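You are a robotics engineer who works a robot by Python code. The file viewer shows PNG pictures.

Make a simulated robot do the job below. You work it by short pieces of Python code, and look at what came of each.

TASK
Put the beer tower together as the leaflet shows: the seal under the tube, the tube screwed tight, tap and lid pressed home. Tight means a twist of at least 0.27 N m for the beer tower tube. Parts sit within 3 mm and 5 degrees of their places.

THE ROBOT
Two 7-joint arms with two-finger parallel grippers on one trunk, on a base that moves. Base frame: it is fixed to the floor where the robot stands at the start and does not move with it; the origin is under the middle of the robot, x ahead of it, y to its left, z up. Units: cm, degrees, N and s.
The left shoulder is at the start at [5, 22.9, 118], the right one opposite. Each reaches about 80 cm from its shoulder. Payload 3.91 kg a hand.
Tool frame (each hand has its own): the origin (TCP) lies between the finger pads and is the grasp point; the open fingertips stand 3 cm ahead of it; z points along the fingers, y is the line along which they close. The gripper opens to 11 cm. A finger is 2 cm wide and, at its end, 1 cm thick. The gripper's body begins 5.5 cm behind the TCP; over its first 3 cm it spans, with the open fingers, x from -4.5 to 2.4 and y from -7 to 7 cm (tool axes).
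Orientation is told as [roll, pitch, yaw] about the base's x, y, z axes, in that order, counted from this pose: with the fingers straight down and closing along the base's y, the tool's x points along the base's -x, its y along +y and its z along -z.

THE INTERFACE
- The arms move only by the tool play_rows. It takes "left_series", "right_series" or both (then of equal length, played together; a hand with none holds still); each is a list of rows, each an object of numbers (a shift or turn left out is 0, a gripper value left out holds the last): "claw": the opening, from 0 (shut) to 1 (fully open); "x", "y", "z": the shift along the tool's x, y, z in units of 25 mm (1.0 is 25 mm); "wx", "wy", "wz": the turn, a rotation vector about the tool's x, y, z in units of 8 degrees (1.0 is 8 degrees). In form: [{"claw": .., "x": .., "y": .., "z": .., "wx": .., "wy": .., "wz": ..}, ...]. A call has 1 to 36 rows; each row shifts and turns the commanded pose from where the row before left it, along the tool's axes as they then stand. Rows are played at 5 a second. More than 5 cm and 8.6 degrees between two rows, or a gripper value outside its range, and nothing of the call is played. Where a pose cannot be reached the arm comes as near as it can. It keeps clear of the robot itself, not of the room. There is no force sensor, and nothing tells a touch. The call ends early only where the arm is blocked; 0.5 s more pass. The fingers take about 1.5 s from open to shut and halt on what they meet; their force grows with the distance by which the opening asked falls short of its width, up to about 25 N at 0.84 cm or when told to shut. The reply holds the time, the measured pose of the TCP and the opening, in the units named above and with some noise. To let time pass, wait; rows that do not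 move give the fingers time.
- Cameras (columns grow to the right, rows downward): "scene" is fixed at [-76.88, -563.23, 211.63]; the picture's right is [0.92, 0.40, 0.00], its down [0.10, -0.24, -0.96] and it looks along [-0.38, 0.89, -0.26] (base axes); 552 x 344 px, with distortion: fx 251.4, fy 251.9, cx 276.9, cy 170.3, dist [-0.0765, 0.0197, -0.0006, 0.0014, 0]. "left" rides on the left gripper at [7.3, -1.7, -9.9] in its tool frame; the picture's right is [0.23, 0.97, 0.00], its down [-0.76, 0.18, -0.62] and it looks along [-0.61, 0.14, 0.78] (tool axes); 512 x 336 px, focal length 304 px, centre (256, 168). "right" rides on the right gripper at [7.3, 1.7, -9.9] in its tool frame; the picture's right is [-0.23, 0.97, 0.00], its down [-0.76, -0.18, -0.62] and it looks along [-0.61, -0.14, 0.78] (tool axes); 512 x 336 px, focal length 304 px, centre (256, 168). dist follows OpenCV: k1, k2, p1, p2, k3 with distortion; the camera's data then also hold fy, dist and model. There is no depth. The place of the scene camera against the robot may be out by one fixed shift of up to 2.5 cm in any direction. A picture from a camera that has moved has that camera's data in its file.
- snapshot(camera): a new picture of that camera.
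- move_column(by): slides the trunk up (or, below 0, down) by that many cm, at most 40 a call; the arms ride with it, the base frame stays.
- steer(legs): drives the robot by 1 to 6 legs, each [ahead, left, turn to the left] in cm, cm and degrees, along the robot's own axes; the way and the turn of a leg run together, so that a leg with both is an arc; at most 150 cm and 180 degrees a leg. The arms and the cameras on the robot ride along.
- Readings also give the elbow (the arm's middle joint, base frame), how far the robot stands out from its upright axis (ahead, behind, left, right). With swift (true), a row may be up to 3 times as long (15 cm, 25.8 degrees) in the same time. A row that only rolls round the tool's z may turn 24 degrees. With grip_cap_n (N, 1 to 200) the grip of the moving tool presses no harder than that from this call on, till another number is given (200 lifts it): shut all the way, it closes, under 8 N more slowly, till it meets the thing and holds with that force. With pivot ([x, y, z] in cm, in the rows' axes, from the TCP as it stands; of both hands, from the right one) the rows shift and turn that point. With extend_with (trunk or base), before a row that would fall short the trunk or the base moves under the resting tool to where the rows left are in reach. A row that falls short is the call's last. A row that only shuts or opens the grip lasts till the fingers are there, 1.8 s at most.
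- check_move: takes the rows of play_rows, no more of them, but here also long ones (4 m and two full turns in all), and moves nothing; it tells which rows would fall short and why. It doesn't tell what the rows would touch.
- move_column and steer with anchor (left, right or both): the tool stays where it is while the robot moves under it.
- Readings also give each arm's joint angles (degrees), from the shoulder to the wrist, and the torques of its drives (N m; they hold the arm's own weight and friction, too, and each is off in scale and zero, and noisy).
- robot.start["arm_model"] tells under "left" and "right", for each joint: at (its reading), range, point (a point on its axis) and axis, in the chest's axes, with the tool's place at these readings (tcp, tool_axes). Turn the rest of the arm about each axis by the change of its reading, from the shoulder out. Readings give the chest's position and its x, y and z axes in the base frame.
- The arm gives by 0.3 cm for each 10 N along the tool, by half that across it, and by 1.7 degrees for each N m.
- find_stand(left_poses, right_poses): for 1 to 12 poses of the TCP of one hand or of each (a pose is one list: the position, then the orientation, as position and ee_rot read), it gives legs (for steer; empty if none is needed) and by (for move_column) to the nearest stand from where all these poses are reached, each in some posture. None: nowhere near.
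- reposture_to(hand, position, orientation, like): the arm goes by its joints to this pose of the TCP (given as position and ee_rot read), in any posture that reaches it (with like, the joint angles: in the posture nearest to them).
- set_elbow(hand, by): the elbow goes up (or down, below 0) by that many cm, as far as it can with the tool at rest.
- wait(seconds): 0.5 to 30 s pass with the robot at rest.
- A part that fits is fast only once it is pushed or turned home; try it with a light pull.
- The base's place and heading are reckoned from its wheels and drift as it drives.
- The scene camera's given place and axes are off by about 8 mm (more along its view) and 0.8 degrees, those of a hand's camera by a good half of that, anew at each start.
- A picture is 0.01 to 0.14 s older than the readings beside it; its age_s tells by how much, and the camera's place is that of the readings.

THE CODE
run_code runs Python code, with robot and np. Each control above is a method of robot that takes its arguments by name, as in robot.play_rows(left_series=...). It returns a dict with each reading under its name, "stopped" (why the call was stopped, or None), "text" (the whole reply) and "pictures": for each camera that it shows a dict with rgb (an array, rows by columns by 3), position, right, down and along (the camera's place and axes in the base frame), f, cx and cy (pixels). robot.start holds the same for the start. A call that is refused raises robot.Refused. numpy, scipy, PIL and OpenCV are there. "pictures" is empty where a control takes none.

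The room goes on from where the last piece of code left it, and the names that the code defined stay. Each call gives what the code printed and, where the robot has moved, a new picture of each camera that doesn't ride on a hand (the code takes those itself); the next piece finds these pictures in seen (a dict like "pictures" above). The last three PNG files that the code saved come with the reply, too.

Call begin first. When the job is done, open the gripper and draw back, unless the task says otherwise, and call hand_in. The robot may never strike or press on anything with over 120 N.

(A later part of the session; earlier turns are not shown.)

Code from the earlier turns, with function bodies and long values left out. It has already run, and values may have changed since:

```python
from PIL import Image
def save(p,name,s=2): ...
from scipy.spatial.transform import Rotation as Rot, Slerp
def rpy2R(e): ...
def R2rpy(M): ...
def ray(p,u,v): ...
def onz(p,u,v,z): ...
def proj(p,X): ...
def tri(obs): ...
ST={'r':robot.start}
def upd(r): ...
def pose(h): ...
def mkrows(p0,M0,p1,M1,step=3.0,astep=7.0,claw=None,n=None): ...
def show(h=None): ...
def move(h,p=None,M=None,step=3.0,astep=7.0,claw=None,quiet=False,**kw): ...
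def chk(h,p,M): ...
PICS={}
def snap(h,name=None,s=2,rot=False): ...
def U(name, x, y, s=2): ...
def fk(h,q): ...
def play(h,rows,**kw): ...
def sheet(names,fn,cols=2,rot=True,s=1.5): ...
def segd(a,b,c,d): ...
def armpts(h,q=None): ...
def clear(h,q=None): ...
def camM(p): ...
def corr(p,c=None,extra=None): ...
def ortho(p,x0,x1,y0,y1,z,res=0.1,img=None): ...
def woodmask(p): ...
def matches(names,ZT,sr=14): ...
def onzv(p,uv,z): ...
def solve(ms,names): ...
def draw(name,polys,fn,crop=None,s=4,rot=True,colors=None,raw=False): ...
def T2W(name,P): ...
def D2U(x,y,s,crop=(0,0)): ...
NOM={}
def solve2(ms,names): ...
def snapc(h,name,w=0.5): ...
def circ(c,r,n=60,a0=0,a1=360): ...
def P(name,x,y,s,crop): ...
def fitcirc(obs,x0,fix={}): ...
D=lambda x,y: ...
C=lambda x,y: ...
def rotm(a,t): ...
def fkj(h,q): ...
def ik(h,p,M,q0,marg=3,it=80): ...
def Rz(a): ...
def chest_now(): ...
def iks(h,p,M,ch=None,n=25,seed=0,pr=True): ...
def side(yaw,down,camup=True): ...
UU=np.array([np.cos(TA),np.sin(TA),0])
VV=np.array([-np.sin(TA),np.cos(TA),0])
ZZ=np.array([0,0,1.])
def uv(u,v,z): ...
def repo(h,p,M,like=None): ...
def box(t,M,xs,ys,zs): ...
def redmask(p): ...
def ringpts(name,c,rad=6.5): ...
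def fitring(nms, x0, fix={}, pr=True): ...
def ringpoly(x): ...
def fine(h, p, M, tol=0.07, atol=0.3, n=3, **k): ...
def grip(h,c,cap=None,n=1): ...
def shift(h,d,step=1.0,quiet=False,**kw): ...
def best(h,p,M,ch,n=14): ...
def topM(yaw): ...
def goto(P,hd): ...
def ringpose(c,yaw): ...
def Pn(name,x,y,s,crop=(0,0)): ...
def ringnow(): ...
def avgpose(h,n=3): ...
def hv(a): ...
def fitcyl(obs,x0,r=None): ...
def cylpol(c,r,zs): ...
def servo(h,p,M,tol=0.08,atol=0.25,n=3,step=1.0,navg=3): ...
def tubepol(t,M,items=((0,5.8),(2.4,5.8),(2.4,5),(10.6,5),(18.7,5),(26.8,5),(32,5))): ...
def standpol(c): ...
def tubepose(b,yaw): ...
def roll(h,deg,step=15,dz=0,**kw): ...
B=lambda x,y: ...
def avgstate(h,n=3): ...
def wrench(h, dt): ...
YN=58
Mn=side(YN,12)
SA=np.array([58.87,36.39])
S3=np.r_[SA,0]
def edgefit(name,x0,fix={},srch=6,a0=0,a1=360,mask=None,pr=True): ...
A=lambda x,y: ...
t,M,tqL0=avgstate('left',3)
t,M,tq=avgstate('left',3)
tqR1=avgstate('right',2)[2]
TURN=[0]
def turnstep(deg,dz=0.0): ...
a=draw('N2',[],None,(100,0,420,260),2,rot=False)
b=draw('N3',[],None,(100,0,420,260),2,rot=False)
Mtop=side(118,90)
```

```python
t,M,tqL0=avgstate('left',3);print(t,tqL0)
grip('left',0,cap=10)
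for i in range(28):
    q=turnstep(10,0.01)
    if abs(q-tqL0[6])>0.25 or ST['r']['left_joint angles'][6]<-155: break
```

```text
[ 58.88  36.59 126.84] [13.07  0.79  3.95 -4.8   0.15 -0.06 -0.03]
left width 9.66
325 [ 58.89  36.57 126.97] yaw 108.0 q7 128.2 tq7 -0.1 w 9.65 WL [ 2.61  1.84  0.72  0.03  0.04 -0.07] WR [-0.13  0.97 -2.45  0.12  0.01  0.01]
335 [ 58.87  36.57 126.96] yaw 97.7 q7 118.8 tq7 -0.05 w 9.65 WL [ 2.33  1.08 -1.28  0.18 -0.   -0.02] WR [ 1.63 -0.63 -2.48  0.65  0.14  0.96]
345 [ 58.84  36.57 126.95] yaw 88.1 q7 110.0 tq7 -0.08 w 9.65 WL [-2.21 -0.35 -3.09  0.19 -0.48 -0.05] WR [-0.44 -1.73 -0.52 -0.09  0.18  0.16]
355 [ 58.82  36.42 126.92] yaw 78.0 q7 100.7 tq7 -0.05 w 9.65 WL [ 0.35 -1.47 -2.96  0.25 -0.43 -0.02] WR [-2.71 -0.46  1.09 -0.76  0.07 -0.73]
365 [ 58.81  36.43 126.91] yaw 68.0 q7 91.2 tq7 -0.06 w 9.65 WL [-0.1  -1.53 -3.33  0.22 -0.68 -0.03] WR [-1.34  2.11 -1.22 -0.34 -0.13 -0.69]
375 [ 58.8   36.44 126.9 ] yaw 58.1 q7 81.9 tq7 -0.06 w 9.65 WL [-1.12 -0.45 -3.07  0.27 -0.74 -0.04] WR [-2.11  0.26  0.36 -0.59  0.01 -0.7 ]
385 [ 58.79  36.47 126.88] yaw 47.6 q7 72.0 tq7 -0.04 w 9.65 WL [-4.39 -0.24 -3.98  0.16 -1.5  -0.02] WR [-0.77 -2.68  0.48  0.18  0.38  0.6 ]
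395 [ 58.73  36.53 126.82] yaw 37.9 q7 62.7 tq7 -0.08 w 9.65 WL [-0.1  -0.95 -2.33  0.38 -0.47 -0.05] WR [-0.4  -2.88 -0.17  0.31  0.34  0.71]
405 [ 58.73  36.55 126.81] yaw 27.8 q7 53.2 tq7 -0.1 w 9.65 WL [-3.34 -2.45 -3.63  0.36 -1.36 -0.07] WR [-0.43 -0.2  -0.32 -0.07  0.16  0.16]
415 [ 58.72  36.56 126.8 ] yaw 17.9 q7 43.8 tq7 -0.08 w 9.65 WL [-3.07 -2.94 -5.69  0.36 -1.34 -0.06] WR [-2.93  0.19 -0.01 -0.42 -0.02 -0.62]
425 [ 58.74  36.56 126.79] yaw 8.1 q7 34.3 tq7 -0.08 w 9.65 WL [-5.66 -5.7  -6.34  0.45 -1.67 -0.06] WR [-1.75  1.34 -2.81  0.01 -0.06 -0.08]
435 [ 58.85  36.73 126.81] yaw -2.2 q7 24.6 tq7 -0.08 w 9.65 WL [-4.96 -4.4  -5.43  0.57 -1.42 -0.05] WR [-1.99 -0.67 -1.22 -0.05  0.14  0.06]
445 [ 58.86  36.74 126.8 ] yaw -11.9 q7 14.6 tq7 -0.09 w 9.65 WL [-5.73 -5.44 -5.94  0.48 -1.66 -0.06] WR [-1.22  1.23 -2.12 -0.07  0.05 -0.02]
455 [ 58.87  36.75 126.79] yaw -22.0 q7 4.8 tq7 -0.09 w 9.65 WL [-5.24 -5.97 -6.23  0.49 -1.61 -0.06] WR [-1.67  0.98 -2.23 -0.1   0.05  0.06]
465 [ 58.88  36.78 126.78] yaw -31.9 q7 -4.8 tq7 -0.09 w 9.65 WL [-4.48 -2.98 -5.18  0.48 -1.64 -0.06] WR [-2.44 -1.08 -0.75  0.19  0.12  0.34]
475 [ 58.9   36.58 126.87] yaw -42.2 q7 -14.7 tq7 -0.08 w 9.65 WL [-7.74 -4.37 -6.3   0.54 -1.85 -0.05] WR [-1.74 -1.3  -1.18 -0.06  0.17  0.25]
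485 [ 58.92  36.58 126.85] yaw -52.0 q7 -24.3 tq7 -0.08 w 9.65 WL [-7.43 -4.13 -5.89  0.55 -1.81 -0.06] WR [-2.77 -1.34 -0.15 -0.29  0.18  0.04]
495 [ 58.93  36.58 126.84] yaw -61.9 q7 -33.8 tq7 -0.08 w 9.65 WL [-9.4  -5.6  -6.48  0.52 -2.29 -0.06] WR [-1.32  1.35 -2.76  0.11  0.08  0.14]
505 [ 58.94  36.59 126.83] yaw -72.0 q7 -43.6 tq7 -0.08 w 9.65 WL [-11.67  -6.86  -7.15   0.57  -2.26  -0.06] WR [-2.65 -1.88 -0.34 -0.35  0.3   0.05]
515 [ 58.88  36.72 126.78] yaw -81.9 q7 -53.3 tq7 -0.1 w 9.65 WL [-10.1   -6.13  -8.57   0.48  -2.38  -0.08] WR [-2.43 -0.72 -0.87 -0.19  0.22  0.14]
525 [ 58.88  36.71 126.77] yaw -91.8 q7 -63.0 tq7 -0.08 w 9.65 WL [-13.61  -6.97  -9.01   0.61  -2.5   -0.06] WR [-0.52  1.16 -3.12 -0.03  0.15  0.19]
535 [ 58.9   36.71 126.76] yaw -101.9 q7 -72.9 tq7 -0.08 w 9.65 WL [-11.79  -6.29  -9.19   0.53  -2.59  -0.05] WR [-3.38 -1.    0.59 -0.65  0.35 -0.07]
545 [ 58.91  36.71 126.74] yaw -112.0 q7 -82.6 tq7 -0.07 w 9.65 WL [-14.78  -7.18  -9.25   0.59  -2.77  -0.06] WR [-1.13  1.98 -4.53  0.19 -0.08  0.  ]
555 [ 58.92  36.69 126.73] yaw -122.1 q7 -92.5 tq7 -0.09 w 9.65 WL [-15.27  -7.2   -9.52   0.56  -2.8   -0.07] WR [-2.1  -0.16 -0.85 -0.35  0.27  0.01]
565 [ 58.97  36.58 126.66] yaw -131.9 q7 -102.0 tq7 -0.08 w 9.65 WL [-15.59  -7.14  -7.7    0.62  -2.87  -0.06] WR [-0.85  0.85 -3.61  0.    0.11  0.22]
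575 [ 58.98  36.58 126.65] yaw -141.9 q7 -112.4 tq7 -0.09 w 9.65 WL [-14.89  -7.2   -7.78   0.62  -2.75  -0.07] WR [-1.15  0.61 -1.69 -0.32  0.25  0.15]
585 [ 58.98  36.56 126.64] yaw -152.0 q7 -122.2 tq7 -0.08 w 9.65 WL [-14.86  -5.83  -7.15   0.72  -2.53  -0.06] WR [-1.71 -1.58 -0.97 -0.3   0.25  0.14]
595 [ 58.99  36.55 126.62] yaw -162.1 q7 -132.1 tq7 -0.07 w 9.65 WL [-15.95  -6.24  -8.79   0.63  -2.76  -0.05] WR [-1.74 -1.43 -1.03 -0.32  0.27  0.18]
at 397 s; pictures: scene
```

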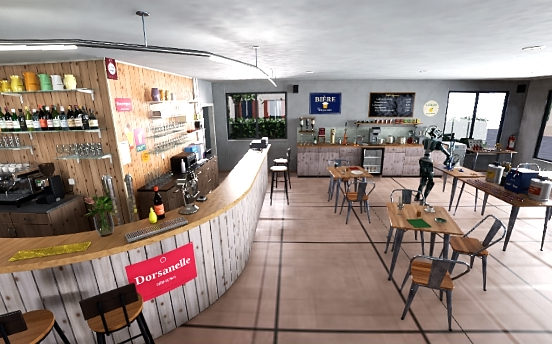

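```python
snapc('left','W6');snapc('right','N4',0)
for n,z in (('W3',128.0),('W4',127.6),('W5',127.55),('W6',127.25)):
    t,M=PICS[n]['tcp']
    x=edgefit(n,[t[0],t[1]+0.05,z,4.97],{3:4.97},srch=4,mask=lambda E:E[:,1]<195+E[:,0]*0.145-8)
    y=edgefit(n,[t[0],t[1],119,1.05],{2:119},srch=4)
    print('  tcp',t)
draw('W6',[circ(x[:3],x[3]),circ(y[:3],y[3])],'a.png',(90,0,420,260),s=3,rot=False);
a=draw('N2',[],None,(100,0,420,260),2,rot=False);b=draw('N4',[],None,(100,0,420,260),2,rot=False)
Image.fromarray(np.hstack([a,b])).save('b.png')
```

```text
W3 [ 58.94  36.6  128.04   4.97] 68 0.0071711512564318625
W3 [ 58.9   36.58 119.     1.06] 120 0.01514571628408723
  tcp [ 58.95  36.48 127.44]
W4 [ 58.9   36.54 127.59   4.97] 61 0.007247205767508369
W4 [ 58.86  36.53 119.     1.09] 87 0.002377714276513787
  tcp [ 58.9   36.52 126.97]
W5 [ 58.79  36.52 127.71   4.97] 76 0.007394015417515387
W5 [ 58.75  36.51 119.     1.06] 120 0.015017432372081418
  tcp [ 58.83  36.55 127.01]
W6 [ 58.84  36.64 127.39   4.97] 75 0.007120938452598757
W6 [ 58.79  36.62 119.     1.05] 120 0.014426724257246892
  tcp [ 58.87  36.63 126.66]
at 397 s; pictures: scene, a.png, b.png
```

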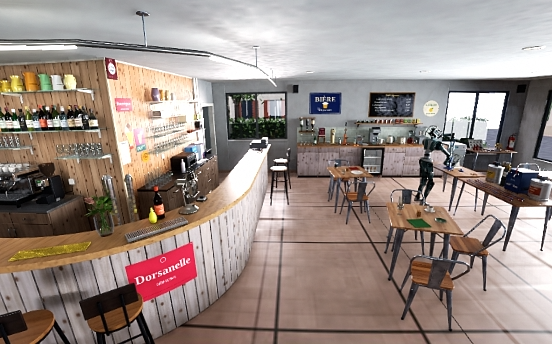

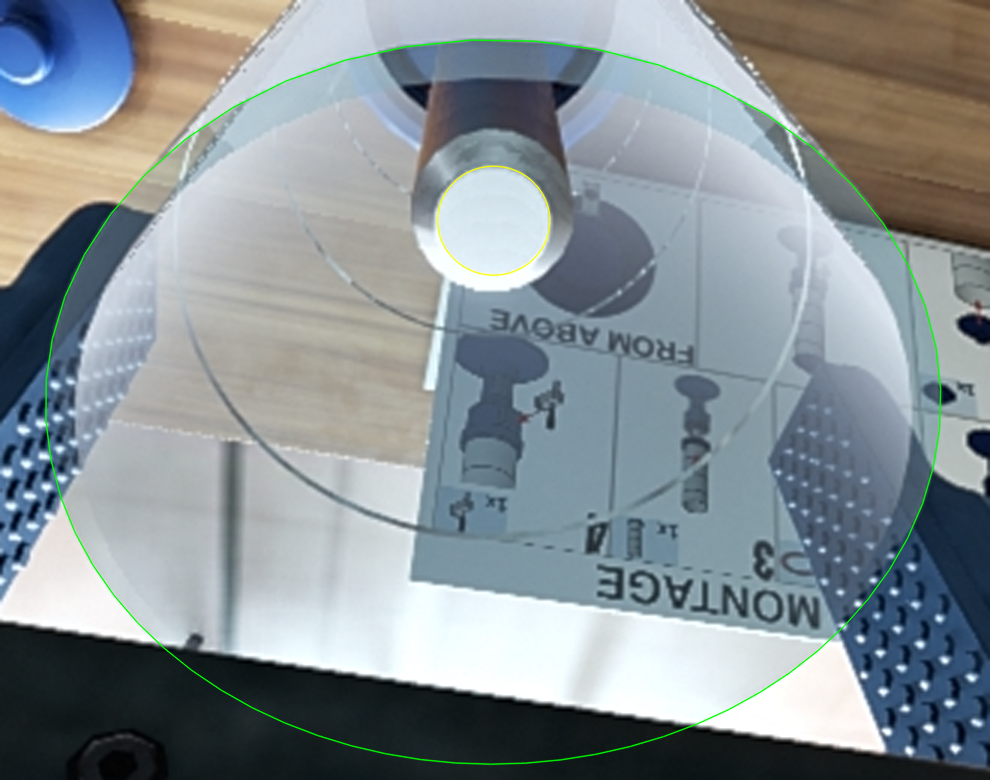

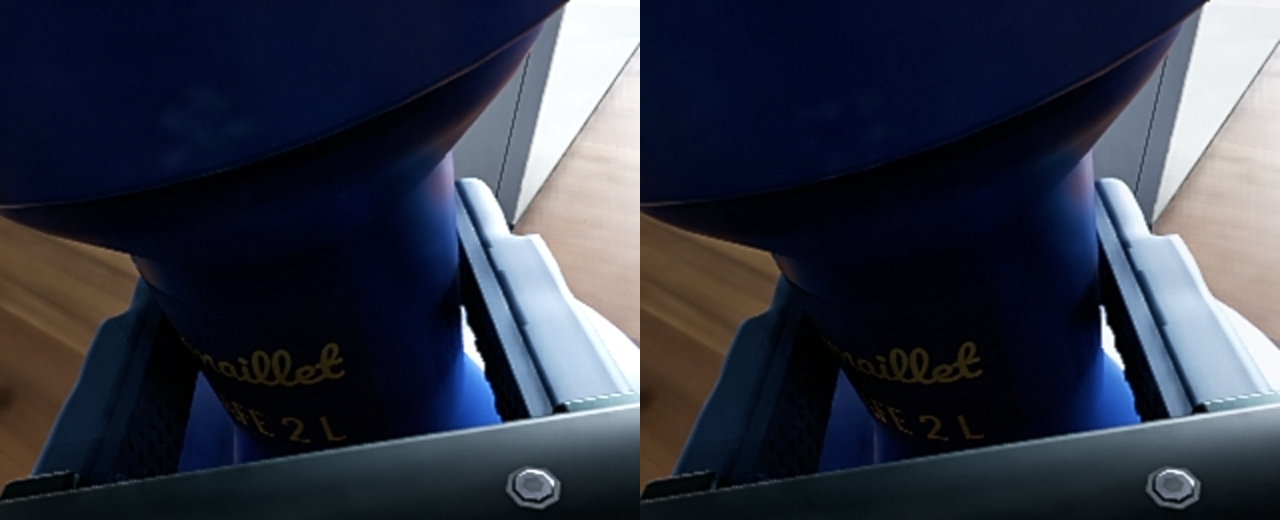

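```python
def regrip(z):
    grip('left',1.0)
    shift('left',[0,0,4.8],1.0)
    q7=ST['r']['left_joint angles'][6]
    roll('left',-(110-q7),step=15)
    M=pose('left')[1];Mtop=side(np.degrees(np.arctan2(M[1,0],M[0,0])),90)
    servo('left',np.r_[58.85,36.56,z+4.8],Mtop,n=2,navg=2)
    shift('left',[0,0,-4.8],0.7)
    servo('left',np.r_[58.85,36.56,z],Mtop,n=1,navg=2)
regrip(126.7)
t,M,tqL0=avgstate('left',3);print(t,tqL0)
grip('left',0,cap=10)
for i in range(26):
    q=turnstep(10,0.01)
    if abs(q-tqL0[6])>0.2 or ST['r']['left_joint angles'][6]<-155: break
```

```text
left width 10.99
left [58.9, 36.54, 131.19] [0.0, 0.2, 17.9] w 10.99 q [116.6, 17.8, -92.3, 62.4, -69.6, 106.8, -135.1] elb [32.91, 47.76, 140.87]
left err [-0.08  0.05  0.23] [-0.2   0.02 -0.1 ] q [132.6, 13.0, -123.7, 62.3, -44.2, 93.1, 100.9]
left [58.79, 36.64, 126.87] [0.0, -0.1, -96.8] w 10.99 q [130.2, 15.5, -124.9, 70.0, -46.5, 86.1, 103.7] elb [30.11, 46.07, 146.19]
left err [-0.07 -0.01 -0.14] [0.31 0.07 0.3 ] q [130.1, 15.1, -125.1, 69.9, -46.6, 86.1, 104.4]
[ 58.78  36.56 126.55] [13.08  0.63  3.97 -4.56  0.13 -0.05 -0.02]
left width 9.85
605 [ 58.9   36.65 126.5 ] yaw 73.3 q7 95.1 tq7 -0.08 w 9.85 WL [-3.6  -2.26  0.82  0.03 -0.31 -0.07] WR [ 0.49  1.23 -4.71  0.04  0.09  0.19]
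615 [ 58.89  36.65 126.49] yaw 63.4 q7 85.9 tq7 -0.1 w 9.85 WL [-3.86 -2.24  1.55  0.11 -0.36 -0.08] WR [-0.37  0.59 -3.61 -0.16  0.14  0.09]
625 [ 58.87  36.66 126.48] yaw 53.4 q7 76.6 tq7 -0.08 w 9.85 WL [-3.59 -2.16 -0.22  0.25 -0.22 -0.06] WR [-0.13  0.08 -3.68 -0.07  0.18  0.23]
635 [ 58.87  36.66 126.47] yaw 43.6 q7 67.3 tq7 -0.04 w 9.85 WL [-2.84 -1.18 -0.03  0.18 -0.55 -0.03] WR [-0.8   0.37 -2.61 -0.17  0.16  0.1 ]
645 [ 58.86  36.67 126.46] yaw 33.6 q7 57.3 tq7 -0.01 w 9.85 WL [-2.93 -1.15 -0.14  0.15 -0.58  0.01] WR [-1.01 -0.45 -2.33 -0.04  0.17  0.21]
655 [ 58.84  36.63 126.52] yaw 23.3 q7 47.8 tq7 -0.07 w 9.85 WL [-2.25 -3.41 -0.58  0.19 -0.67 -0.05] WR [-1.45 -0.15 -0.94 -0.49  0.36  0.14]
665 [ 58.84  36.64 126.51] yaw 13.3 q7 38.3 tq7 -0.1 w 9.84 WL [-4.29 -4.07 -3.1   0.25 -1.05 -0.08] WR [-1.71  1.34 -2.4  -0.24  0.13 -0.06]
675 [ 58.84  36.65 126.49] yaw 3.5 q7 28.9 tq7 -0.11 w 9.84 WL [-4.05 -4.2  -1.47  0.23 -1.09 -0.09] WR [-1.46  2.58 -3.48 -0.02  0.07  0.01]
685 [ 58.84  36.66 126.48] yaw -6.2 q7 19.7 tq7 -0.24 w 9.84 WL [-6.03 -4.44 -3.59  0.25 -1.38 -0.22] WR [-0.6   1.24 -3.34  0.16  0.14  0.48]
at 430 s; pictures: scene
```

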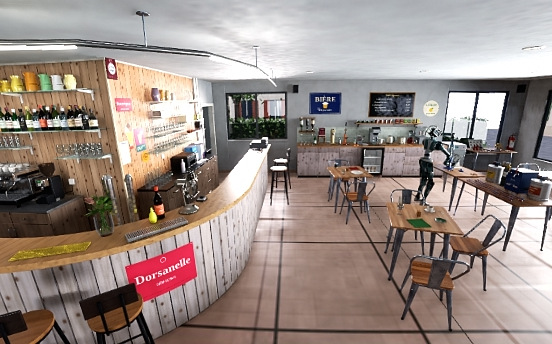

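```python
for i in range(14):
    q=turnstep(3,0.003)
    if abs(q-tqL0[6])>0.55: break
t,M,tq=avgstate('left',4);print(tq[6]-tqL0[6])
snapc('right','N5',0);snapc('left','W7',0)
a=draw('N2',[],None,(100,0,420,260),2,rot=False);b=draw('N5',[],None,(100,0,420,260),2,rot=False)
Image.fromarray(np.hstack([a,b])).save('b.png')
```

```text
688 [ 58.85  36.66 126.48] yaw -9.3 q7 16.4 tq7 -0.26 w 9.84 WL [-3.3  -4.73 -0.76  0.34 -0.98 -0.24] WR [-0.77  3.3  -4.87  0.23 -0.03  0.14]
691 [ 58.85  36.66 126.48] yaw -12.5 q7 13.2 tq7 -0.08 w 9.84 WL [-4.21 -5.18 -0.98  0.32 -1.07 -0.06] WR [-2.45 -0.62 -0.92 -0.22  0.32  0.34]
694 [ 58.86  36.67 126.47] yaw -15.4 q7 10.4 tq7 -0.08 w 9.84 WL [-4.63 -4.78 -1.09  0.28 -1.08 -0.06] WR [-0.2   4.67 -6.66  0.3  -0.17  0.15]
697 [ 58.85  36.64 126.47] yaw -18.4 q7 7.6 tq7 -0.08 w 9.84 WL [-7.51 -5.82 -3.68  0.53 -1.22 -0.06] WR [-1.58  2.18 -4.64  0.01  0.06  0.19]
700 [ 58.86  36.67 126.47] yaw -21.3 q7 4.7 tq7 -0.08 w 9.84 WL [-5.98 -5.27 -1.57  0.34 -1.38 -0.07] WR [-2.08  0.88 -2.56 -0.07  0.19  0.28]
703 [ 58.78  36.55 126.41] yaw -24.2 q7 2.0 tq7 -0.08 w 9.84 WL [-8.06 -6.15 -3.56  0.41 -1.38 -0.07] WR [-0.8   3.03 -4.88  0.06  0.02  0.16]
706 [ 58.82  36.53 126.41] yaw -26.9 q7 -0.6 tq7 -0.28 w 9.8 WL [-7.81 -4.01 -1.84  0.23 -1.57 -0.26] WR [-1.72  2.11 -4.04  0.05  0.07  0.18]
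709 [ 58.81  36.54 126.4 ] yaw -30.4 q7 -3.9 tq7 -0.28 w 9.66 WL [-6.41 -4.76 -1.22  0.32 -1.42 -0.26] WR [-2.07  2.32 -2.8  -0.26  0.15 -0.01]
712 [ 58.83  36.52 126.4 ] yaw -32.6 q7 -6.0 tq7 -0.56 w 9.65 WL [-5.88 -4.23 -0.72  0.31 -1.3  -0.54] WR [-1.69  2.28 -3.14 -0.04  0.13  0.25]
715 [ 58.93  36.54 126.37] yaw -35.2 q7 -8.5 tq7 -0.77 w 9.68 WL [-9.08 -2.89 -1.25  0.3  -1.32 -0.75] WR [-1.04  2.02 -4.51  0.02  0.11  0.22]
-0.7225
at 447 s; pictures: scene, b.png
```

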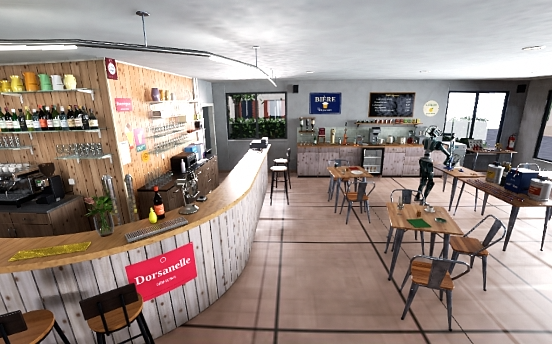

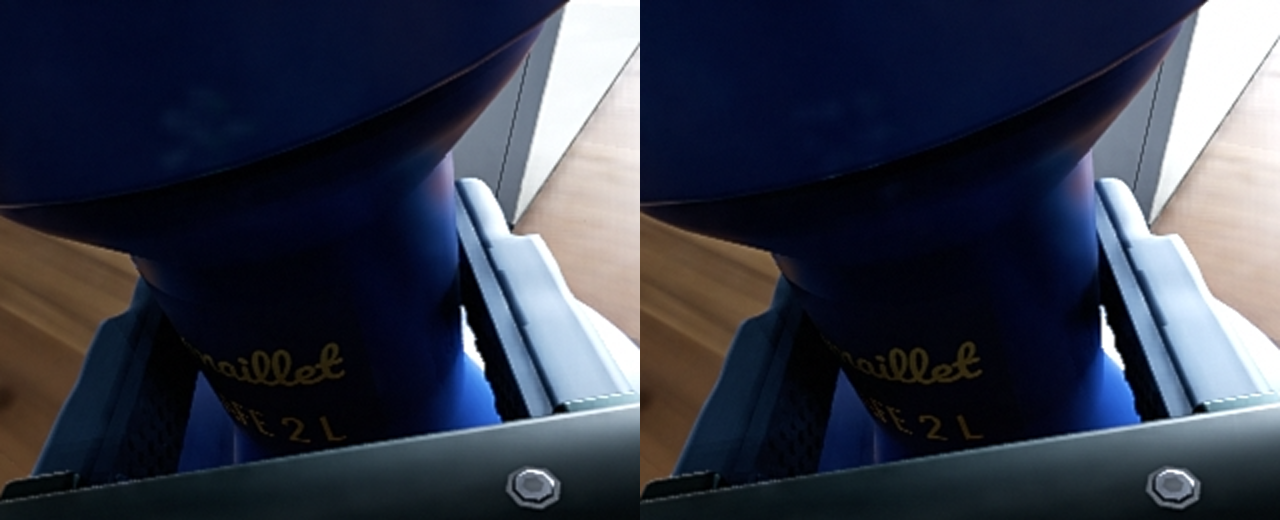

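```python
turnstep(2.5);turnstep(2.5)
t,M,tq=avgstate('left',4);print('twist',tq[6]-tqL0[6])
snapc('right','N6',0);snapc('left','W8',0)
t,M=PICS['W8']['tcp']
x=edgefit('W8',[t[0],t[1]+0.05,127.2,4.97],{3:4.97},srch=4,mask=lambda E:E[:,1]<195+E[:,0]*0.145-8)
a=draw('N2',[],None,(100,0,420,260),2,rot=False);b=draw('N6',[],None,(100,0,420,260),2,rot=False)
Image.fromarray(np.hstack([a,b])).save('b.png')
```

```text
717.5 [ 58.89  36.52 126.37] yaw -37.6 q7 -10.7 tq7 -1.0 w 9.77 WL [-9.85 -2.41 -1.13  0.35 -1.32 -0.98] WR [-0.26  1.95 -3.42 -0.25  0.21  0.38]
720.0 [ 58.84  36.52 126.41] yaw -39.5 q7 -13.1 tq7 -1.25 w 9.82 WL [-6.12 -2.11 -0.71  0.29 -1.39 -1.23] WR [-0.57  2.8  -4.99  0.22 -0.05  0.47]
twist -0.9675
W8 [ 58.88  36.41 127.23   4.97] 77 0.007350602037705656
at 453 s; pictures: scene, b.png
```

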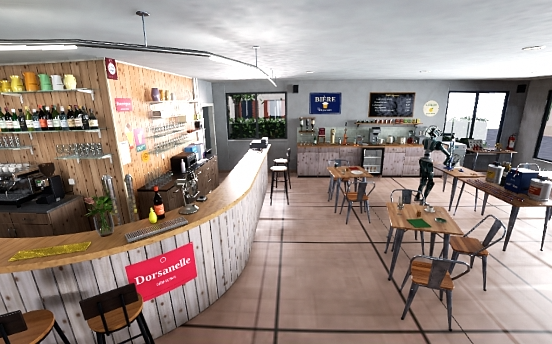

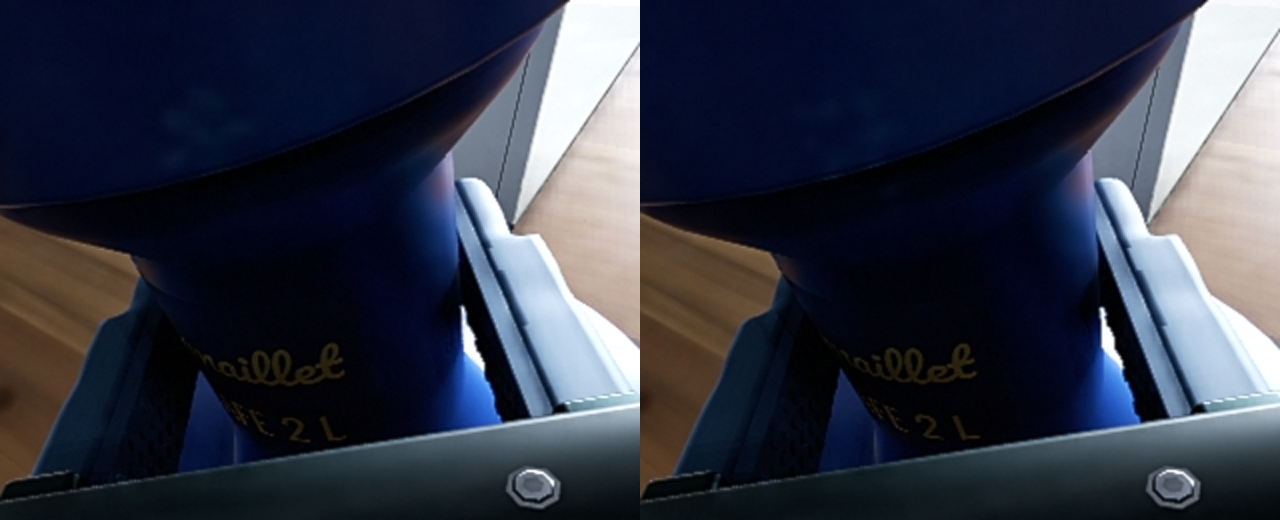

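```python
grip('left',1.0)
shift('left',[0,0,7],1.0)
snapc('left','W9');t,M=PICS['W9']['tcp']
x=edgefit('W9',[58.85,36.5,127.2,4.97],{3:4.97},srch=4,mask=lambda E:E[:,1]<195+E[:,0]*0.145-8)
grip('right',1.0)
move('right',S3-hv(YN)*13+ZZ*87,Mn,step=1.5)
move('right',uv(55,-18,102),side(55,20),step=2.5);print(clear('right'))
snapc('right','X0');draw('X0',cylpol(SA,5.86,(95.65,)),'a.png',s=3,rot=False);
c,hd=chest_now()
Mpick=side(-72.4,90)
for zc in (127,118,112):
    print(zc);iks('left',[56.1,12.9,77.5],Mpick,([c[0],c[1],zc],hd),n=14)
Mins=np.stack([-UU,-ZZ,-VV],1);print(np.linalg.det(Mins))
for zc in (127,118,112):
    print(zc);iks('left',uv(58,15.5,93.2),Mins,([c[0],c[1],zc],hd),n=14)
```

```text
left width 11.01
left [58.74, 36.33, 133.38] [0.0, 0.0, 138.5] w 11.01 q [124.5, 15.7, -104.0, 59.3, -59.4, 103.6, -18.4] elb [31.47, 46.15, 144.23]
W9 [ 58.76  36.59 127.32   4.97] 93 0.010018837804316227
right width 11.0
right [52.05, 25.33, 87.06] [-0.6, 78.0, -122.5] w 11.0 q [56.8, 19.8, -124.3, 92.0, -51.7, -58.5, -53.2] elb [51.47, -11.43, 110.33]
right [57.75, 1.86, 101.95] [0.7, 69.9, -124.8] w 11.0 q [73.8, 79.1, -120.0, 130.8, -52.0, -27.4, -62.1] elb [42.43, -37.33, 124.48]
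{'tower': [np.float64(52.9), np.float64(45.0), np.float64(29.1)]}
127
[ 33. -20. -47.  43.  12. -80. 135.] marg 3 elb [ 30.  26. 104.] {'tower': [25, 17, 18]}
[  36.  -18.  -55.   43. -160.   79.  -42.] marg 4 elb [ 31.  27. 104.] {'tower': [24, 16, 18]}
[  68.  -20. -133.   43.  101.  -51.  155.] marg 3 elb [ 39.  29. 115.] {'tower': [16, 14, 18]}
118
[ 30. -20. -41.  63.   6. -99. 133.] marg 3 elb [29. 26. 94.] {'tower': [26, 17, 18]}
[  36.  -15.  -52.   63. -161.   97.  -39.] marg 3 elb [31. 29. 95.] {'tower': [24, 16, 18]}
[ 39. -13. -57.  63.  26. -95. 144.] marg 10 elb [31. 30. 95.] {'tower': [23, 15, 18]}
[  89.  -20. -139.   63.  -63.   47.  -19.] marg 3 elb [ 41.  30. 116.] {'tower': [13, 12, 18]}
[  89.  -20. -139.   63.  117.  -47.  161.] marg 3 elb [ 41.  30. 116.] {'tower': [13, 12, 18]}
112
[  35.  -18.  -45.   71.   14. -108.  138.] marg 5 elb [31. 27. 89.] {'tower': [24, 16, 18]}
[  41.  -13.  -53.   71. -154.  105.  -35.] marg 10 elb [32. 30. 90.] {'tower': [22, 15, 18]}
[  47.  -10.  -62.   71.   37. -102.  151.] marg 13 elb [34. 33. 92.] {'tower': [20, 14, 18]}
[ 101.  -20. -139.   71.  -55.   47.  -20.] marg 3 elb [ 41.  30. 116.] {'tower': [14, 12, 18]}
[ 101.  -20. -139.   71.  125.  -47.  160.] marg 3 elb [ 41.  30. 116.] {'tower': [14, 12, 18]}
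1.0
127
[ 12.   6.   8.  73.  94. -99.  -4.] marg 16 elb [17. 38. 97.] {'tower': [37, 17, 4]}
[ 27.  40. -52.  73. 149. -67. -24.] marg 15 elb [ 15.  53. 105.] {'tower': [41, 17, 4]}
[  55.   45. -102.   73.   10.   63.  132.] marg 40 elb [ 21.  57. 113.] {'tower': [37, 17, 4]}
[  64.   42. -118.   73. -157.  -65.  -55.] marg 7 elb [ 23.  57. 116.] {'tower': [35, 17, 4]}
[  75.   35. -141.   73.   42.   71.  114.] marg 6 elb [ 28.  56. 119.] {'tower': [31, 17, 4]}
118
[  13.    2.   13.   90.   92. -103.   14.] marg 12 elb [18. 36. 88.] {'tower': [35, 17, 4]}
[  13.    1.   14.   90.  -89.  104. -166.] marg 6 elb [18. 36. 88.] {'tower': [35, 17, 4]}
[  12.   17.   -2.   90.  -73.   88. -169.] marg 3 elb [14. 43. 89.] {'tower': [39, 17, 4]}
[ 29.  48. -49.  90. 149. -60. -11.] marg 15 elb [ 14.  56. 100.] {'tower': [42, 17, 4]}
[  64.   54. -101.   90.    8.   55.  141.] marg 31 elb [ 18.  60. 109.] {'tower': [40, 17, 4]}
[  76.   52. -118.   90. -160.  -57.  -48.] marg 4 elb [ 21.  60. 112.] {'tower': [38, 17, 4]}
[  90.   44. -141.   90.   39.   63.  120.] marg 6 elb [ 25.  59. 116.] {'tower': [35, 17, 4]}
112
[  17.   -1.   16.   98.  -89.  106. -155.] marg 9 elb [20. 35. 83.] {'tower': [34, 17, 4]}
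[  17.   -2.   17.   98.   91. -107.   25.] marg 8 elb [20. 35. 83.] {'tower': [33, 17, 4]}
[  15.   26.   -8.   98.  -65.   79. -161.] marg 11 elb [14. 47. 86.] {'tower': [41, 17, 4]}
[  19.   39.  -23.   98.  -51.   67. -169.] marg 3 elb [13. 52. 89.] {'tower': [42, 17, 4]}
[ 32.  52. -46.  98. 149. -57.  -3.] marg 15 elb [13. 57. 96.] {'tower': [42, 17, 4]}
[  71.   59. -100.   98.    6.   52.  149.] marg 23 elb [ 17.  61. 106.] {'tower': [41, 17, 4]}
[  85.   57. -118.   98. -161.  -53.  -41.] marg 3 elb [ 19.  61. 109.] {'tower': [40, 17, 4]}
[  98.   50. -139.   98.   35.   58.  127.] marg 8 elb [ 22.  60. 114.] {'tower': [38, 17, 4]}
at 462 s; pictures: scene, a.png
```

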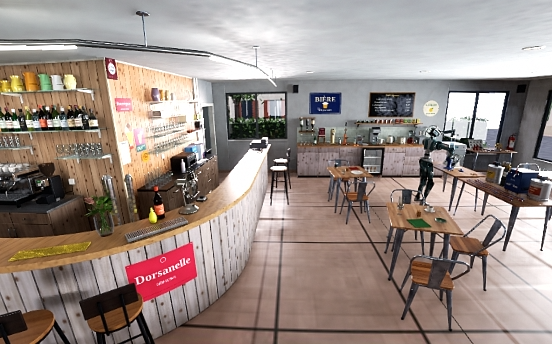

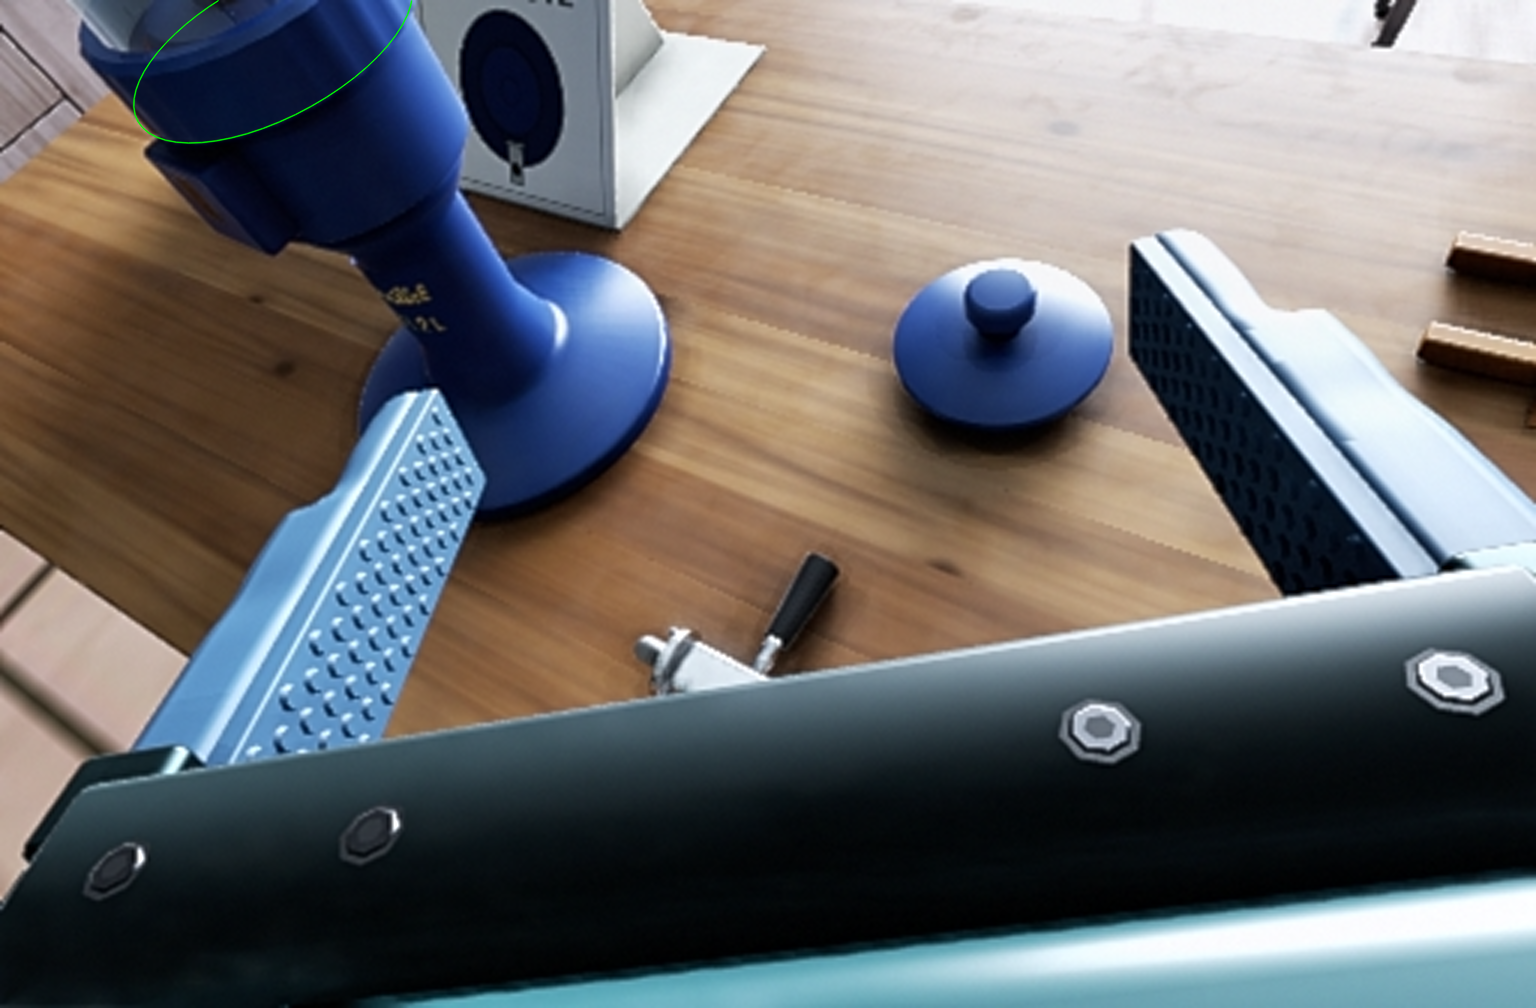

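```python
TAP=np.array([56.1,12.9,75.3])
def lookpose(h,target,M,dist,px=(256,120)):
    n=corr(NOM[h]);o,d=ray(n,*px);return np.array(target)-M@(o+d*dist)
for i,(yaw,dn,dist) in enumerate([(35,45,21),(70,35,22)]):
    M=side(yaw,dn);p=lookpose('right',TAP,M,dist);print(p)
    r=chk('right',p,M)
    if 'every row' not in r['text']: continue
    move('right',p,M,step=2);print(clear('right'));snapc('right','X%d'%(i+1))
ims=[draw('X%d'%i,[],None,(176,40,336,200),5,rot=False) for i in (1,2) if 'X%d'%i in PICS]
Image.fromarray(np.hstack(ims)).save('a.png')
```

```text
[53.29  9.99 83.18]
every row is in reach
right [53.23, 9.98, 83.14] [-0.2, 45.2, -144.6] w 11.0 q [59.2, 37.6, -122.0, 111.3, -11.1, -61.9, -72.0] elb [51.82, -20.73, 113.51]
{'tower': [np.float64(50.6), np.float64(32.4), np.float64(22.2)]}
[54.97  7.22 83.26]
every row is in reach
right [54.98, 7.07, 83.45] [-0.3, 54.8, -110.5] w 11.0 q [54.2, 54.0, -114.4, 102.9, -58.4, -18.0, -60.9] elb [48.52, -28.56, 115.8]
{'tower': [np.float64(52.7), np.float64(39.2), np.float64(24.6)]}
at 468 s; pictures: scene, a.png
```

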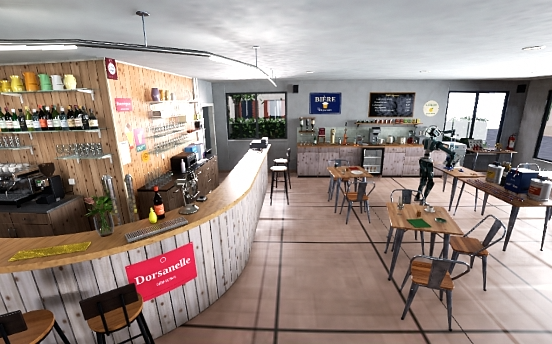

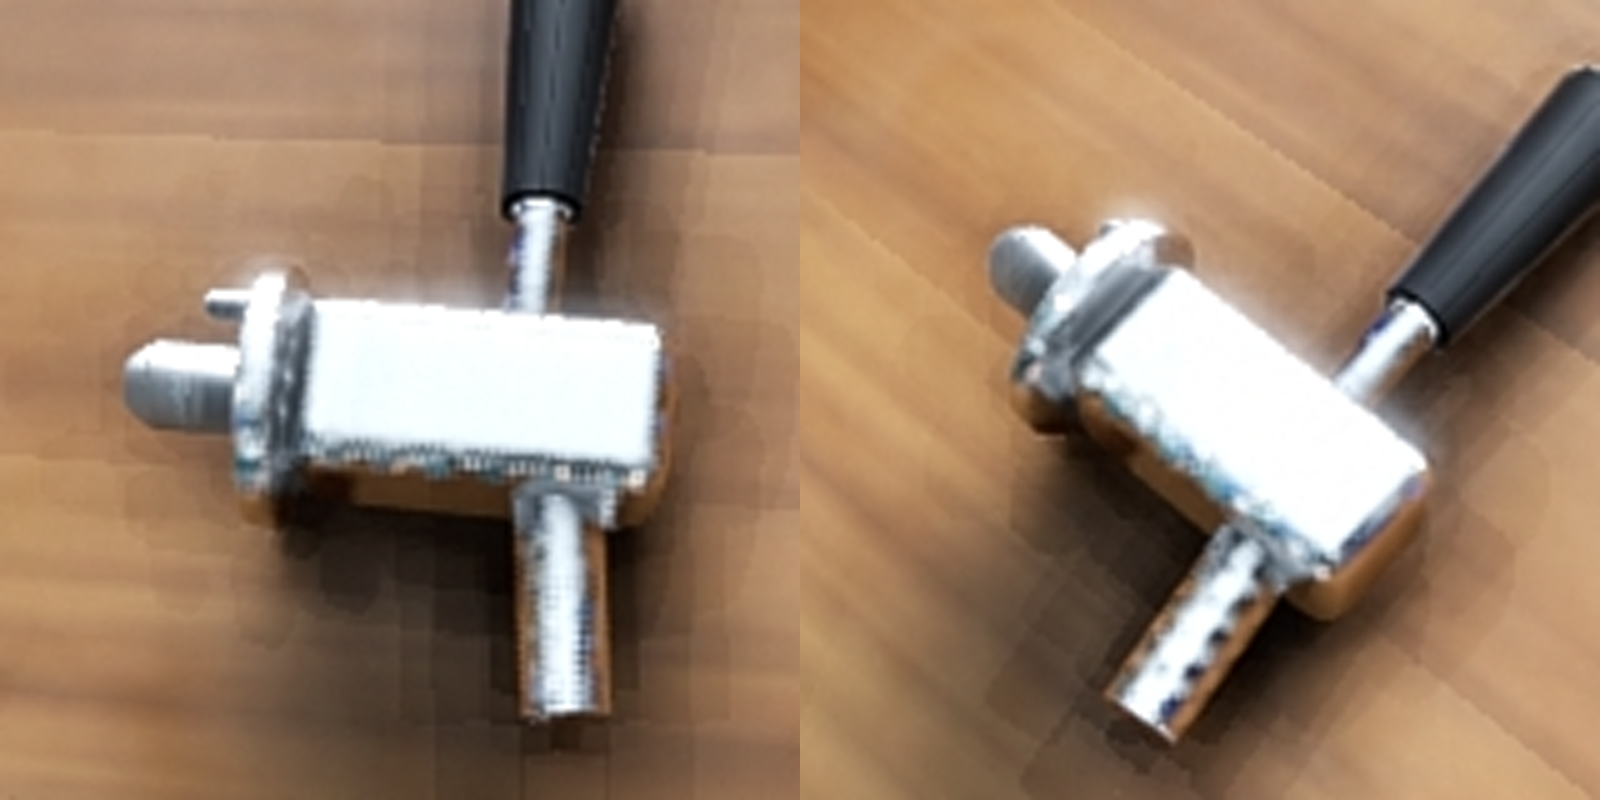

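```python
A=lambda x,y:Pn('X1',x,y,5,(176,40));B=lambda x,y:Pn('X2',x-800,y,5,(176,40))
F={}
for n,a,b in [('spout',(568,716),(1140,716)),('hbase',(541,207),(1417,316)),('c1',(315,300),(1176,270)),('c2',(657,325),(1425,452)),('c3',(648,463),(1325,555)),('c4',(305,440),(1085,370))]:
    F[n],e=tri([A(*a),B(*b)]);print(n,F[n],e)
def cyl3(c0,c1,r0,r1=None,n=32):
    c0=np.array(c0,float);c1=np.array(c1,float);r1=r0 if r1 is None else r1
    d=(c1-c0)/np.linalg.norm(c1-c0);e1=np.cross(d,[0.1,0.2,1]);e1/=np.linalg.norm(e1);e2=np.cross(d,e1);a=np.linspace(0,2*np.pi,n)[:,None];cc=np.cos(a)*e1+np.sin(a)*e2
    return [c0+r0*cc,c1+r1*cc]
# tap frame: origin on the flange's plug-side face, x = into the socket, y = up (handle), z = x cross y
TM=dict(pl=1.7,pr=0.6,fr=1.6,ft=0.4,L=5.2,H=1.2,W=1.2,hx=-3.7,sx=-4.1,sl=4.0,hb=2.9,ht=7.3,ky=1.15,kl=0.8)
def tapmodel(m=None):
    m=m or TM;pol=[]
    pol+=cyl3([m['pl']-.3,0,0],[m['pl'],0,0],m['pr'],m['pr']-.25)
    pol+=cyl3([0,0,0],[-m['ft'],0,0],m['fr'])
    for z in (-m['W'],m['W']): pol.append(np.array([[-m['ft'],m['H'],z],[-m['L'],m['H'],z],[-m['L'],-m['H'],z],[-m['ft'],-m['H'],z],[-m['ft'],m['H'],z]]))
    pol+=cyl3([m['sx'],-m['H'],0],[m['sx'],-m['sl'],0],0.6)
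    pol+=cyl3([m['hx'],m['hb'],0],[m['hx'],m['ht'],0],0.52,0.8)
    pol+=cyl3([0,m['ky'],0],[m['kl'],m['ky'],0],0.2)
    return pol
def tappol(o,Rt,m=None): return [o+p@Rt.T for p in tapmodel(m)]
ax=hv(108)*np.cos(np.radians(4.5))+ZZ*np.sin(np.radians(4.5));bx=hv(18);Rt=np.stack([ax,bx,np.cross(ax,bx)],1)
o=(F['spout']-Rt@[TM['sx'],-TM['sl'],0]+F['hbase']-Rt@[TM['hx'],TM['hb'],0])/2;print(o,F['hbase']-F['spout'])
ims=[draw('X%d'%i,tappol(o,Rt),None,(176,40,336,200),5,rot=False) for i in (1,2)]
Image.fromarray(np.hstack(ims)).save('a.png')
```

```text
spout [53.11  9.09 75.79] [0.03, 0.03]
hbase [59.33 12.51 75.01] [0.02, 0.02]
c1 [56.64 14.49 76.13] [0.03, 0.03]
c2 [58.14 10.2  76.1 ] [0.01, 0.01]
c3 [56.3   9.46 76.7 ] [0.03, 0.03]
c4 [54.82 13.65 76.47] [0.03, 0.03]
[55.54 14.67 75.71] [ 6.22  3.42 -0.79]
at 468 s; pictures: a.png
```

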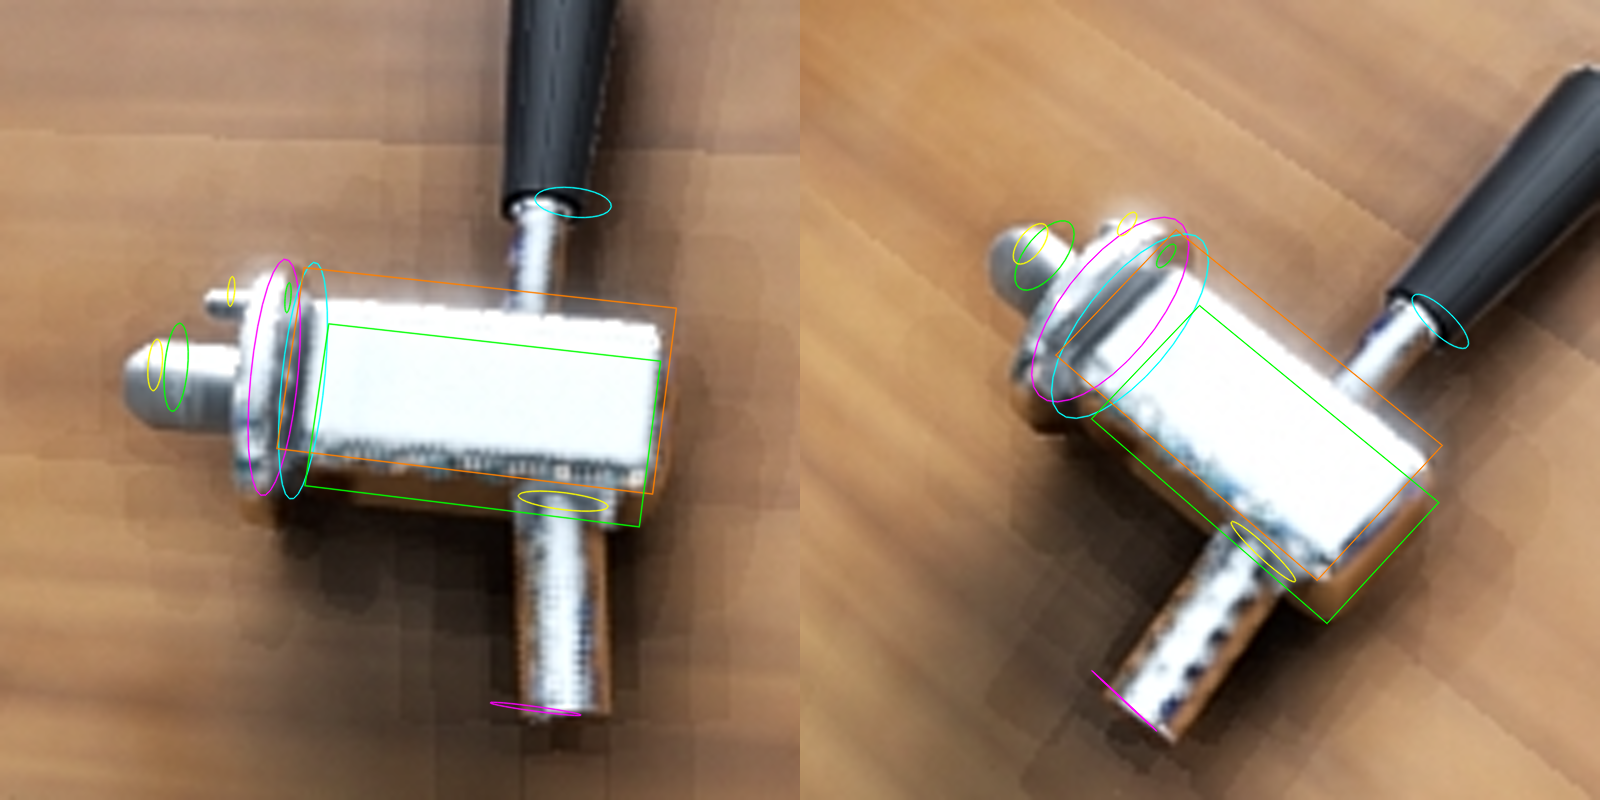

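```python
TM.update(hx=-3.45,sx=-4.55,L=5.45,sl=4.1,hb=2.9,pl=1.7,ky=1.1,kl=0.7)
def tapR(yaw,pitch,roll):
    ax=hv(yaw)*np.cos(np.radians(pitch))+ZZ*np.sin(np.radians(pitch));bx=hv(yaw-90);R_=np.stack([ax,bx,np.cross(ax,bx)],1)
    return R_@Rot.from_euler('x',roll,degrees=True).as_matrix()
Rt=tapR(109.5,1,6.5);print(Rt)
o=(F['spout']-Rt@[TM['sx'],-TM['sl'],0]+F['hbase']-Rt@[TM['hx'],TM['hb'],0])/2;print(o)
ims=[draw('X%d'%i,tappol(o,Rt),None,(176,40,336,200),5,rot=False) for i in (1,2)]
Image.fromarray(np.hstack(ims)).save('a.png')
TAPO,TAPR=o,Rt
move('right',uv(56,-30,108),side(35,30),step=2.5)
move('left',S3+ZZ*136-hv(20)*12,side(-50,90),step=2)
move('left',uv(48,6,126),side(-70,90),step=2.5);print(clear('left'))
for ch in [(uv(16,-12,118),20),(uv(17,-14,114),20)]:
    iks('left',[56.1,12.9,77.5],Mpick,ch,n=14);print()
```

```text
[[-0.33  0.94 -0.11]
 [ 0.94  0.33 -0.02]
 [ 0.02 -0.11 -0.99]]
[55.45 14.77 75.4 ]
right [63.0, -8.97, 108.11] [0.0, 60.0, -144.9] w 11.0 q [82.9, 99.7, -107.8, 135.9, 16.4, -24.8, -114.1] elb [33.15, -41.71, 127.29]
left [47.6, 32.35, 135.96] [-0.3, 0.1, 129.9] w 11.01 q [134.6, 28.0, -100.0, 88.8, -51.2, 102.2, -8.6] elb [24.55, 50.01, 147.1]
left [43.13, 22.07, 125.88] [-0.1, -0.4, 110.0] w 11.01 q [128.7, 21.3, -97.1, 109.2, -53.8, 86.4, -5.8] elb [28.27, 48.43, 145.6]
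{'tower': [np.float64(32.5), np.float64(22.6), np.float64(15.6)]}
[  18.   -4.  -29.   91.    5. -108.  118.] marg 7 elb [27. 18. 89.] {'tower': [31, 18, 18]}
[  12.  -19.  -14.   91.  -16. -106.  101.] marg 4 elb [27. 10. 90.] {'tower': [36, 18, 18]}
[  24.    5.  -40.   91. -161.  106.  -50.] marg 3 elb [29. 23. 90.] {'tower': [27, 17, 18]}
[  97.    2. -143.   91.  101.  -37.  168.] marg 4 elb [ 45.  28. 120.] {'tower': [11, 11, 18]}

[  27.   11.  -42.  100. -153.  111.  -45.] marg 4 elb [30. 25. 87.] {'tower': [25, 17, 18]}
[  27.   11.  -43.  100.   28. -111.  135.] marg 4 elb [30. 25. 87.] {'tower': [25, 17, 18]}
[ 104.    6. -143.  100.  100.  -38.  169.] marg 3 elb [ 45.  28. 120.] {'tower': [10, 10, 18]}
at 475 s; pictures: scene, a.png
```

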